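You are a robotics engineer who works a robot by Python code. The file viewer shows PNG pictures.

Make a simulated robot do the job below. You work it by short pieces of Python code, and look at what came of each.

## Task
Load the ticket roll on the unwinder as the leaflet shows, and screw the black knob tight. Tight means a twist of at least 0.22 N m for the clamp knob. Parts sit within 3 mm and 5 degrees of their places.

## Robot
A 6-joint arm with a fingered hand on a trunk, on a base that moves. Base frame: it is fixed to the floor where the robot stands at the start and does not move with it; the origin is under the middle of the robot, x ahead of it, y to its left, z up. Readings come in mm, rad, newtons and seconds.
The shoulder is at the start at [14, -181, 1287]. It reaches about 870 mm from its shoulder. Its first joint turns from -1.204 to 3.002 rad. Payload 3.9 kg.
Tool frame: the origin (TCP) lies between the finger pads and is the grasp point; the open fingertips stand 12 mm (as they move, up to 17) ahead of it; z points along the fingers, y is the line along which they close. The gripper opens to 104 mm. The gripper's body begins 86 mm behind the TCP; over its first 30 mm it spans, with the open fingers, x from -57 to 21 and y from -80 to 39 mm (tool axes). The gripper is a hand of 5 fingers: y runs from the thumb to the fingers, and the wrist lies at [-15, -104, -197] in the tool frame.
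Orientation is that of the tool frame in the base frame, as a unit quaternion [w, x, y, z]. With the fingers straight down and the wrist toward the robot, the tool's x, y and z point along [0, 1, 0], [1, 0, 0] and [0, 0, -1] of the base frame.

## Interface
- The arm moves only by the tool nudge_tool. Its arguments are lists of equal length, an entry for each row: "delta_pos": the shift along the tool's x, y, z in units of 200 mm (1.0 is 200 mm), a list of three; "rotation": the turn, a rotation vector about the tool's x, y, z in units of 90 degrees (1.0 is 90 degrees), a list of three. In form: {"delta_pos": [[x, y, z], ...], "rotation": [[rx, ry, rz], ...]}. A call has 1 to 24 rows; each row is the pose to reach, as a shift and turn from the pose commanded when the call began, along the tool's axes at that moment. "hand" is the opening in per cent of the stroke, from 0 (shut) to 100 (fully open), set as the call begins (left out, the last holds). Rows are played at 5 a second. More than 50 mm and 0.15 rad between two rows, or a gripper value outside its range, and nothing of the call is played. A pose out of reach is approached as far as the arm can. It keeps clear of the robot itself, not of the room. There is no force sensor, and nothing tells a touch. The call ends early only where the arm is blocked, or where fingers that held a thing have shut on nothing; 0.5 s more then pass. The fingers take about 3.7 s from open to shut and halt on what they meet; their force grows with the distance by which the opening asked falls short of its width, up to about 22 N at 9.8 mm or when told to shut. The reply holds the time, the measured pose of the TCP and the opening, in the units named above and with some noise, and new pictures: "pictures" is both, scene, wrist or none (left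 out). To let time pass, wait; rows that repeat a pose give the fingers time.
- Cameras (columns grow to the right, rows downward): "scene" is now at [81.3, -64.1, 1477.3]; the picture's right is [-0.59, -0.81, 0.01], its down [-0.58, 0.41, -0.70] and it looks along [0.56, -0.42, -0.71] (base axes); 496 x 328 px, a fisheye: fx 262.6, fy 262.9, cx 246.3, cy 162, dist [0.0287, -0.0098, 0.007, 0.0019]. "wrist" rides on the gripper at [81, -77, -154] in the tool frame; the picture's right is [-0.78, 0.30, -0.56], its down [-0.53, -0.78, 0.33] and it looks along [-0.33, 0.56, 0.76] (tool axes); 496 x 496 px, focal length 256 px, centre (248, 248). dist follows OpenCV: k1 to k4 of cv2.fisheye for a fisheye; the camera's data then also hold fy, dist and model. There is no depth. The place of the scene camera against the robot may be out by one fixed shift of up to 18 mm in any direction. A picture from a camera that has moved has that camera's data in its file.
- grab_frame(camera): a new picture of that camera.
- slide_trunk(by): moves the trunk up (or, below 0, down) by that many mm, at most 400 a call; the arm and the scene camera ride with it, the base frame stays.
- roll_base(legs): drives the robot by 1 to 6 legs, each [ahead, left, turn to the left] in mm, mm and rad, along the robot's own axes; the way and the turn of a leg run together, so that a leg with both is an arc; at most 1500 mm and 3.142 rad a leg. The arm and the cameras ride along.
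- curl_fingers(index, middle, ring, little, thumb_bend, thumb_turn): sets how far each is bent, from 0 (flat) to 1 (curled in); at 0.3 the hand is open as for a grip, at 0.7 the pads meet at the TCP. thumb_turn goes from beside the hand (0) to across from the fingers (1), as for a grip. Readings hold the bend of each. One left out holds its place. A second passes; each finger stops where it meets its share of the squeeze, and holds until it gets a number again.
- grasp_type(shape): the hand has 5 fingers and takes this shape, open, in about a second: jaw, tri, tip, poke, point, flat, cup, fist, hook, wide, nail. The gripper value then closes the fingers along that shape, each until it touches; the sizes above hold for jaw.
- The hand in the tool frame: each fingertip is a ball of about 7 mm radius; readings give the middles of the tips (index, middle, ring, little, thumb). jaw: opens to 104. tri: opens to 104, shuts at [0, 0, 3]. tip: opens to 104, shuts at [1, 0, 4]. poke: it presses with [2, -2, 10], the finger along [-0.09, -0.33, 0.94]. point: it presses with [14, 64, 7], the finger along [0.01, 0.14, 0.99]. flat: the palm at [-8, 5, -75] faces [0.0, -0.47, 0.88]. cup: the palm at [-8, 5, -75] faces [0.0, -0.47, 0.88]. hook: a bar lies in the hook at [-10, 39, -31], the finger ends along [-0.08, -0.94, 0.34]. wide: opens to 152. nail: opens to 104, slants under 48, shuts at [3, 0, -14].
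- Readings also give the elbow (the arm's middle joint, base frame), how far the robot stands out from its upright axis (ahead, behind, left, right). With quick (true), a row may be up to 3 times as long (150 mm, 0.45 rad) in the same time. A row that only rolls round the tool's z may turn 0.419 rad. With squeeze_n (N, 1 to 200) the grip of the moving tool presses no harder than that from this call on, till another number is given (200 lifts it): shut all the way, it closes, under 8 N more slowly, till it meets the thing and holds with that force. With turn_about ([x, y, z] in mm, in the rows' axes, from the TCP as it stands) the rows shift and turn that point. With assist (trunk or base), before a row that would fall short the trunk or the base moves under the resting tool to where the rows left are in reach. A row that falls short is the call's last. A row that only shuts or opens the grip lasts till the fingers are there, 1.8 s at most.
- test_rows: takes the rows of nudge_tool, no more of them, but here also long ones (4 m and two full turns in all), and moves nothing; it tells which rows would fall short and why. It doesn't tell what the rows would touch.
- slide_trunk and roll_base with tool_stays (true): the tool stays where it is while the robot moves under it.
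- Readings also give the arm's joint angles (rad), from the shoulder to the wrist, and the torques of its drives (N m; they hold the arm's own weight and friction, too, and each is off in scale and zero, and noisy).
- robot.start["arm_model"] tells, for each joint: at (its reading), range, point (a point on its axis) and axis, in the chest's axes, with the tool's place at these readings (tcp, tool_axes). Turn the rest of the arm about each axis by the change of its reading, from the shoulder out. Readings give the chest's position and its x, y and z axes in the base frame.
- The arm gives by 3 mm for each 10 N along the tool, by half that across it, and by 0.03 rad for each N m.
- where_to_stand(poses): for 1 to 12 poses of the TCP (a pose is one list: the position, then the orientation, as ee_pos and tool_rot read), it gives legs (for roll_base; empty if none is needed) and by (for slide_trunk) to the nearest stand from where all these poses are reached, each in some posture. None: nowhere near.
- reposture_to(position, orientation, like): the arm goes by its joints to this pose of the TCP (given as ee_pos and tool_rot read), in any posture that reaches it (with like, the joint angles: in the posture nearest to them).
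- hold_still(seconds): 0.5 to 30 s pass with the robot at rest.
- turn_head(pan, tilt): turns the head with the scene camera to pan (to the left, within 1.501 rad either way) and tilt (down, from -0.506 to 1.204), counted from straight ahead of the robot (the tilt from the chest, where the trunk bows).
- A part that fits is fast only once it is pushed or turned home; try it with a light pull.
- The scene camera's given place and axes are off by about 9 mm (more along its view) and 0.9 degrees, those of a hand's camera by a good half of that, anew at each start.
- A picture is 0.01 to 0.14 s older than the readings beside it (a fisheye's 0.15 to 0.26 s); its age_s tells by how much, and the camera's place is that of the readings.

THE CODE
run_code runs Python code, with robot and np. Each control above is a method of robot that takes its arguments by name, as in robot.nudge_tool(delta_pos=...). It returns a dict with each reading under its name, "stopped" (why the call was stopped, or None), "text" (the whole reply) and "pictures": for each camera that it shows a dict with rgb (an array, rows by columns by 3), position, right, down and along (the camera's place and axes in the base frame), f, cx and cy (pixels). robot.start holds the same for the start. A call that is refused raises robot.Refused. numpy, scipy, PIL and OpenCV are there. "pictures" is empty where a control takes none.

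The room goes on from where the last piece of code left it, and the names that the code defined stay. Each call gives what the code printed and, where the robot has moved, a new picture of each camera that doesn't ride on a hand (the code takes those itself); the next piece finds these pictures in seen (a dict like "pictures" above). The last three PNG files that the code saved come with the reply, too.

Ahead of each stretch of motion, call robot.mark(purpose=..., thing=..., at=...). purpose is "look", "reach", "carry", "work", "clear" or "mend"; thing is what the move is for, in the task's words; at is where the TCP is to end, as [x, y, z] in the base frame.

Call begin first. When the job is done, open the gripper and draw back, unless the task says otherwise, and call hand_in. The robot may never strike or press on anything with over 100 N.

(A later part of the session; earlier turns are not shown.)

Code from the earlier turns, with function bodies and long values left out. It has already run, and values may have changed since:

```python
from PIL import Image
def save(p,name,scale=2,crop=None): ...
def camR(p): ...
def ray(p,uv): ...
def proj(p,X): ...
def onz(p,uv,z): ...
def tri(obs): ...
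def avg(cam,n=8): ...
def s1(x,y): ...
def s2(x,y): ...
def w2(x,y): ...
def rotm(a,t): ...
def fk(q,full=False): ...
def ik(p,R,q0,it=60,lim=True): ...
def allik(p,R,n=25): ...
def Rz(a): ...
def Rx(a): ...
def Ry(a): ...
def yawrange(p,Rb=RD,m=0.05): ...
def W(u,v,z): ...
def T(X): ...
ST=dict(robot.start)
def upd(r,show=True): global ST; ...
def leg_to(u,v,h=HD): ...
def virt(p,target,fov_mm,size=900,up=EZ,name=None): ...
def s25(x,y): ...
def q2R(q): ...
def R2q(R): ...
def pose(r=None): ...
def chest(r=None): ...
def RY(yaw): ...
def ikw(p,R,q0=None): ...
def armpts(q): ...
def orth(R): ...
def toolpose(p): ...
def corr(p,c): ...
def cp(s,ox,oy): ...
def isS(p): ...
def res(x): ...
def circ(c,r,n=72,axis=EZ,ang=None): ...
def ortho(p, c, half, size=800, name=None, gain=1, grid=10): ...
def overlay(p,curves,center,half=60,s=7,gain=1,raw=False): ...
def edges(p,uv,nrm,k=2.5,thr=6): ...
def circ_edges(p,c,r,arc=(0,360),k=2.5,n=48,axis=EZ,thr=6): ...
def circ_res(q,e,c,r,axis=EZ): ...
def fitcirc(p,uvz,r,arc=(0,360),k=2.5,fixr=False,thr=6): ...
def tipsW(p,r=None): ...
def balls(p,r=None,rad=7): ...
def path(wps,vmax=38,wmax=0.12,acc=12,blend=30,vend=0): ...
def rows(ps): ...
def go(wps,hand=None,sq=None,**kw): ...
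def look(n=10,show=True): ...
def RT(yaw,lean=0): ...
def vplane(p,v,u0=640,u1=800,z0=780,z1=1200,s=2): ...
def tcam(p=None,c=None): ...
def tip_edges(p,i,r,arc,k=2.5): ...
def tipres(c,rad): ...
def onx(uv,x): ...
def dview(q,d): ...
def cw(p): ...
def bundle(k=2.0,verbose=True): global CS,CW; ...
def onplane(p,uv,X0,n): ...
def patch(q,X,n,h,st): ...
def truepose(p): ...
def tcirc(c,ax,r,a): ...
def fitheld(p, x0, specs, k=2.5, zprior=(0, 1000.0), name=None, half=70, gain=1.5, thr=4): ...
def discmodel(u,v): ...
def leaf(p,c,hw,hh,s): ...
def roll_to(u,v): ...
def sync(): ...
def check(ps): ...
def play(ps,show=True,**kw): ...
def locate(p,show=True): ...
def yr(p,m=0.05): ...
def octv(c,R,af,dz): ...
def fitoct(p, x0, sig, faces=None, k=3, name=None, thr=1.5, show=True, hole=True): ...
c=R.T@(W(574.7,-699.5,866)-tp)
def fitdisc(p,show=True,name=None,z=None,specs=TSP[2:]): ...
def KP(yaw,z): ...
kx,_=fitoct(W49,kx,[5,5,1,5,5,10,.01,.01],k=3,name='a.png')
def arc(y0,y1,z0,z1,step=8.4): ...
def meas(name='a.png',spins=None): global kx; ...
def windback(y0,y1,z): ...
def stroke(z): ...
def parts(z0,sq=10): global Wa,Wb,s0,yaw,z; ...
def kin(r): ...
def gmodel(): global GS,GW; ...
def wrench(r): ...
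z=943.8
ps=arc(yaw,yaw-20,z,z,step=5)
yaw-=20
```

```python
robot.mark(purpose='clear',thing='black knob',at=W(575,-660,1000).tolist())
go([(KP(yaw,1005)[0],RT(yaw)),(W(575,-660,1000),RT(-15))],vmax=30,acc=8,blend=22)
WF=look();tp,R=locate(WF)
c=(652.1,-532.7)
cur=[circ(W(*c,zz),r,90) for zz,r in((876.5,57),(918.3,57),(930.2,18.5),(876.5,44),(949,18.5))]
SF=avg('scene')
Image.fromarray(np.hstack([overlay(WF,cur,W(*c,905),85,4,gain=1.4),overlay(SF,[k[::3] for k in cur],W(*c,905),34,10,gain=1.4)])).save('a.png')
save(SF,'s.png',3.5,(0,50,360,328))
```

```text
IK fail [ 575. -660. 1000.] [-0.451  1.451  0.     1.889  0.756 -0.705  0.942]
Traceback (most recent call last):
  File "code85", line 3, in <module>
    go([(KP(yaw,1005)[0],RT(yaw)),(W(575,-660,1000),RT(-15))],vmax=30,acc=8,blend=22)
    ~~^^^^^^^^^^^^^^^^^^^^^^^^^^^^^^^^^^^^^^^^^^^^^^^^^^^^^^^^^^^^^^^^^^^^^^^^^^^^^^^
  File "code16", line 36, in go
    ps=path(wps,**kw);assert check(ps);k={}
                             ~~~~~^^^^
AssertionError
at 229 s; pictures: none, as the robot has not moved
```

```python
robot.mark(purpose='clear',thing='black knob',at=W(640,-385,1015).tolist())
go([(KP(yaw,1010)[0],RT(yaw)),(W(640,-385,1015),RT(2))],vmax=30,acc=8,blend=22)
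WF=look();tp,R=locate(WF)
c=(652.1,-532.7)
cur=[circ(W(*c,zz),r,90) for zz,r in((876.5,57),(918.3,57),(930.2,18.5),(876.5,44),(949,18.5))]
SF=avg('scene')
Image.fromarray(np.hstack([overlay(WF,cur,W(*c,905),85,4,gain=1.4),overlay(SF,[k[::3] for k in cur],W(*c,905),34,10,gain=1.4)])).save('a.png')
save(SF,'s.png',3.5,(0,50,360,328))
```

```text
rows 11 margin 0.34 J2 0.01 every row is in reach
t 232.1 stopped None ee [495.6, -559.9, 1013.8] uvz [ 640.9 -385.2 1013.8] w 97.1 q [0.305, 0.009, 0.0, 2.007, 0.028, -1.669, -0.023] base [97.7, -194.3, -0.31] chest [72.1, -188.3, 1336.9]
tool uvz [ 640.74 -386.29 1014.88] err [ 0.74 -1.29 -0.12] rot err deg [ 0.09  0.15 -0.14] tips [[9.4, 58.3, 2.9], [-8.9, 59.0, 3.4], [-24.8, -5.8, -55.7], [-36.1, -7.9, -61.6], [0.0, -60.8, 1.9]] tq [13.03, 1.82, -1.08, 5.46, -0.41, 0.87, 0.03]
landmarks [5, 6, 7, 8, 9, 10, 11] res [-0.1  0.   0.1  0.5 -0.1 -0.1  0.2  0.  -0.   0.3 -0.2 -0.1 -0.  -0.3] 
 located [ 640.45 -384.9  1013.78] minus cmd [ 0.45  0.1  -1.22] [ 0.07  0.27 -0.04]
crop origin 200 276 scale 4
crop origin 216 151 scale 10
at 234 s; pictures: scene, a.png, s.png
```

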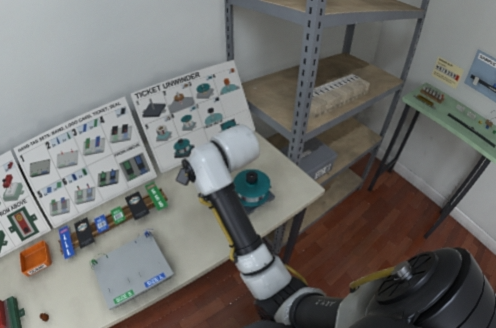

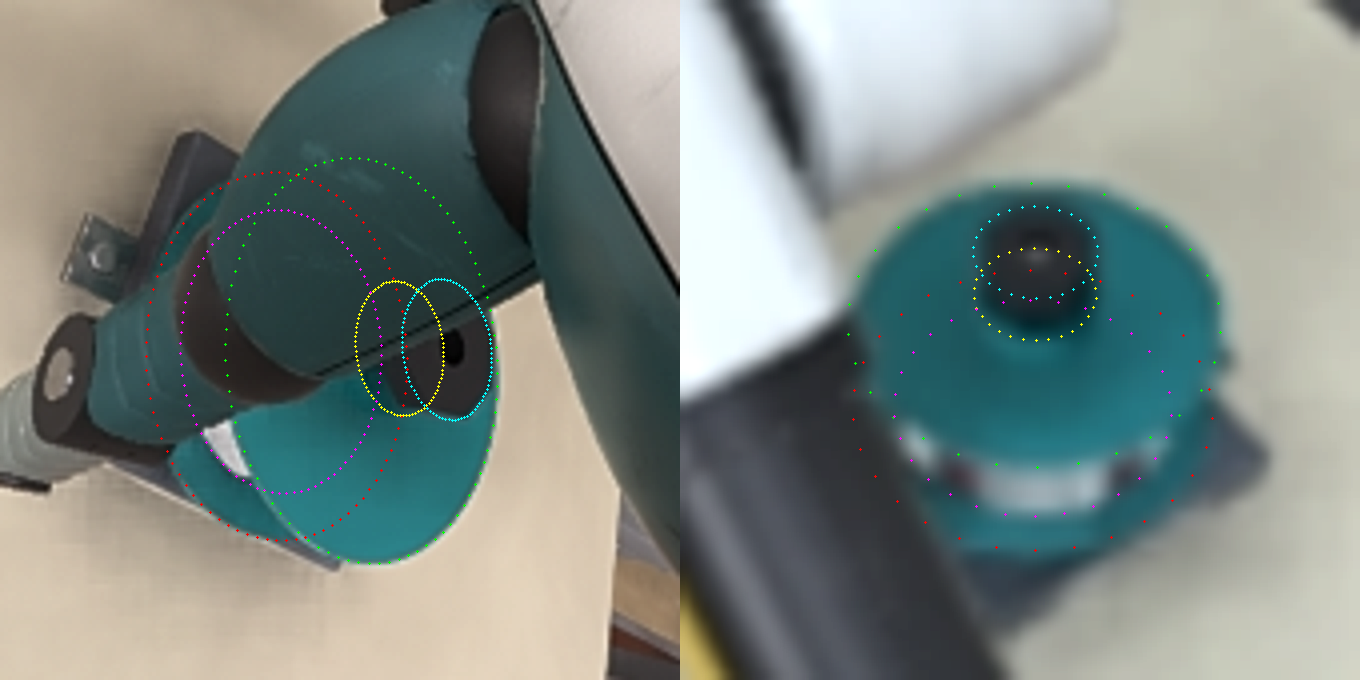

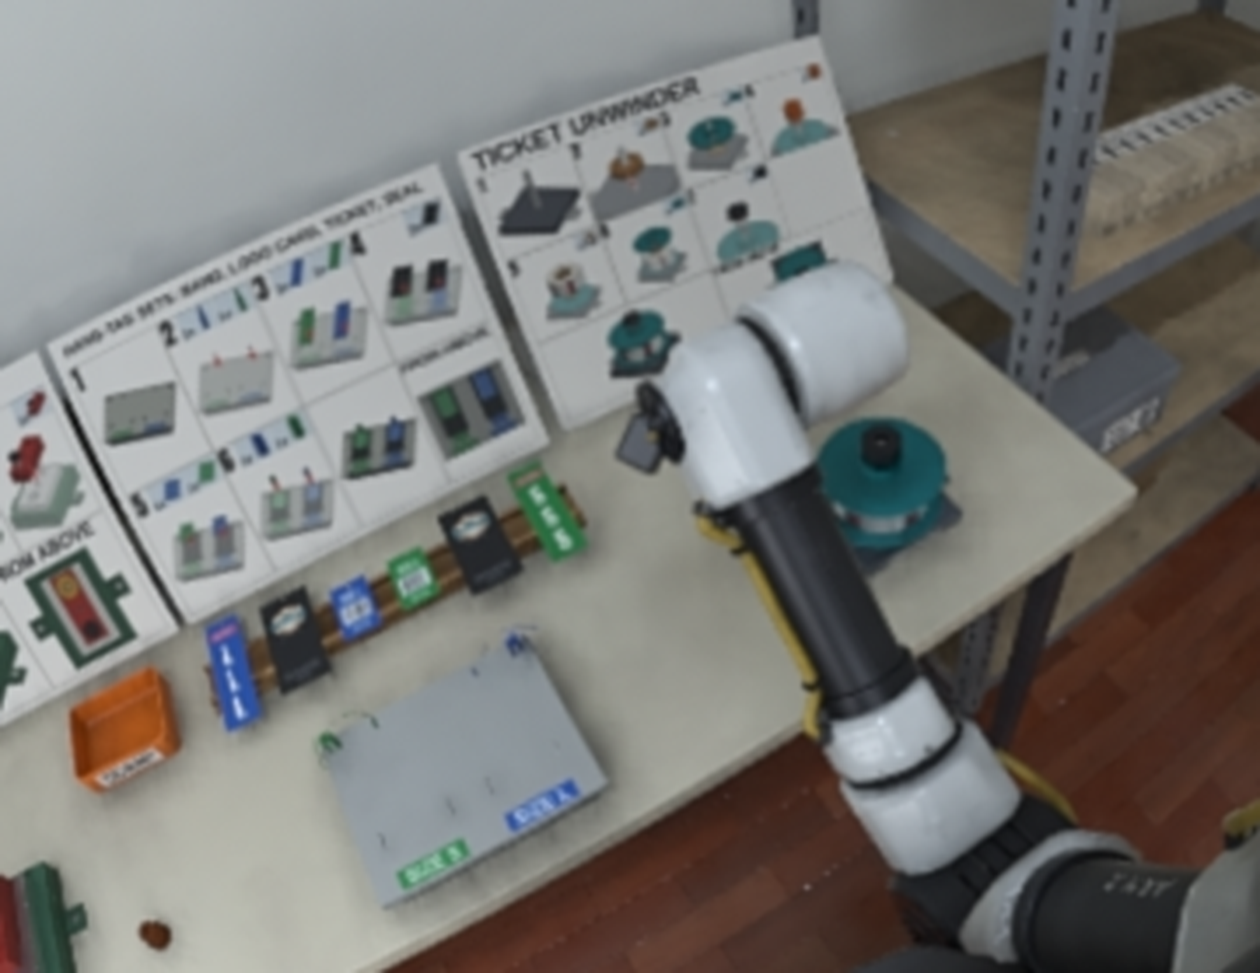

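Request:
hand_in()

```text
Handed in.
```

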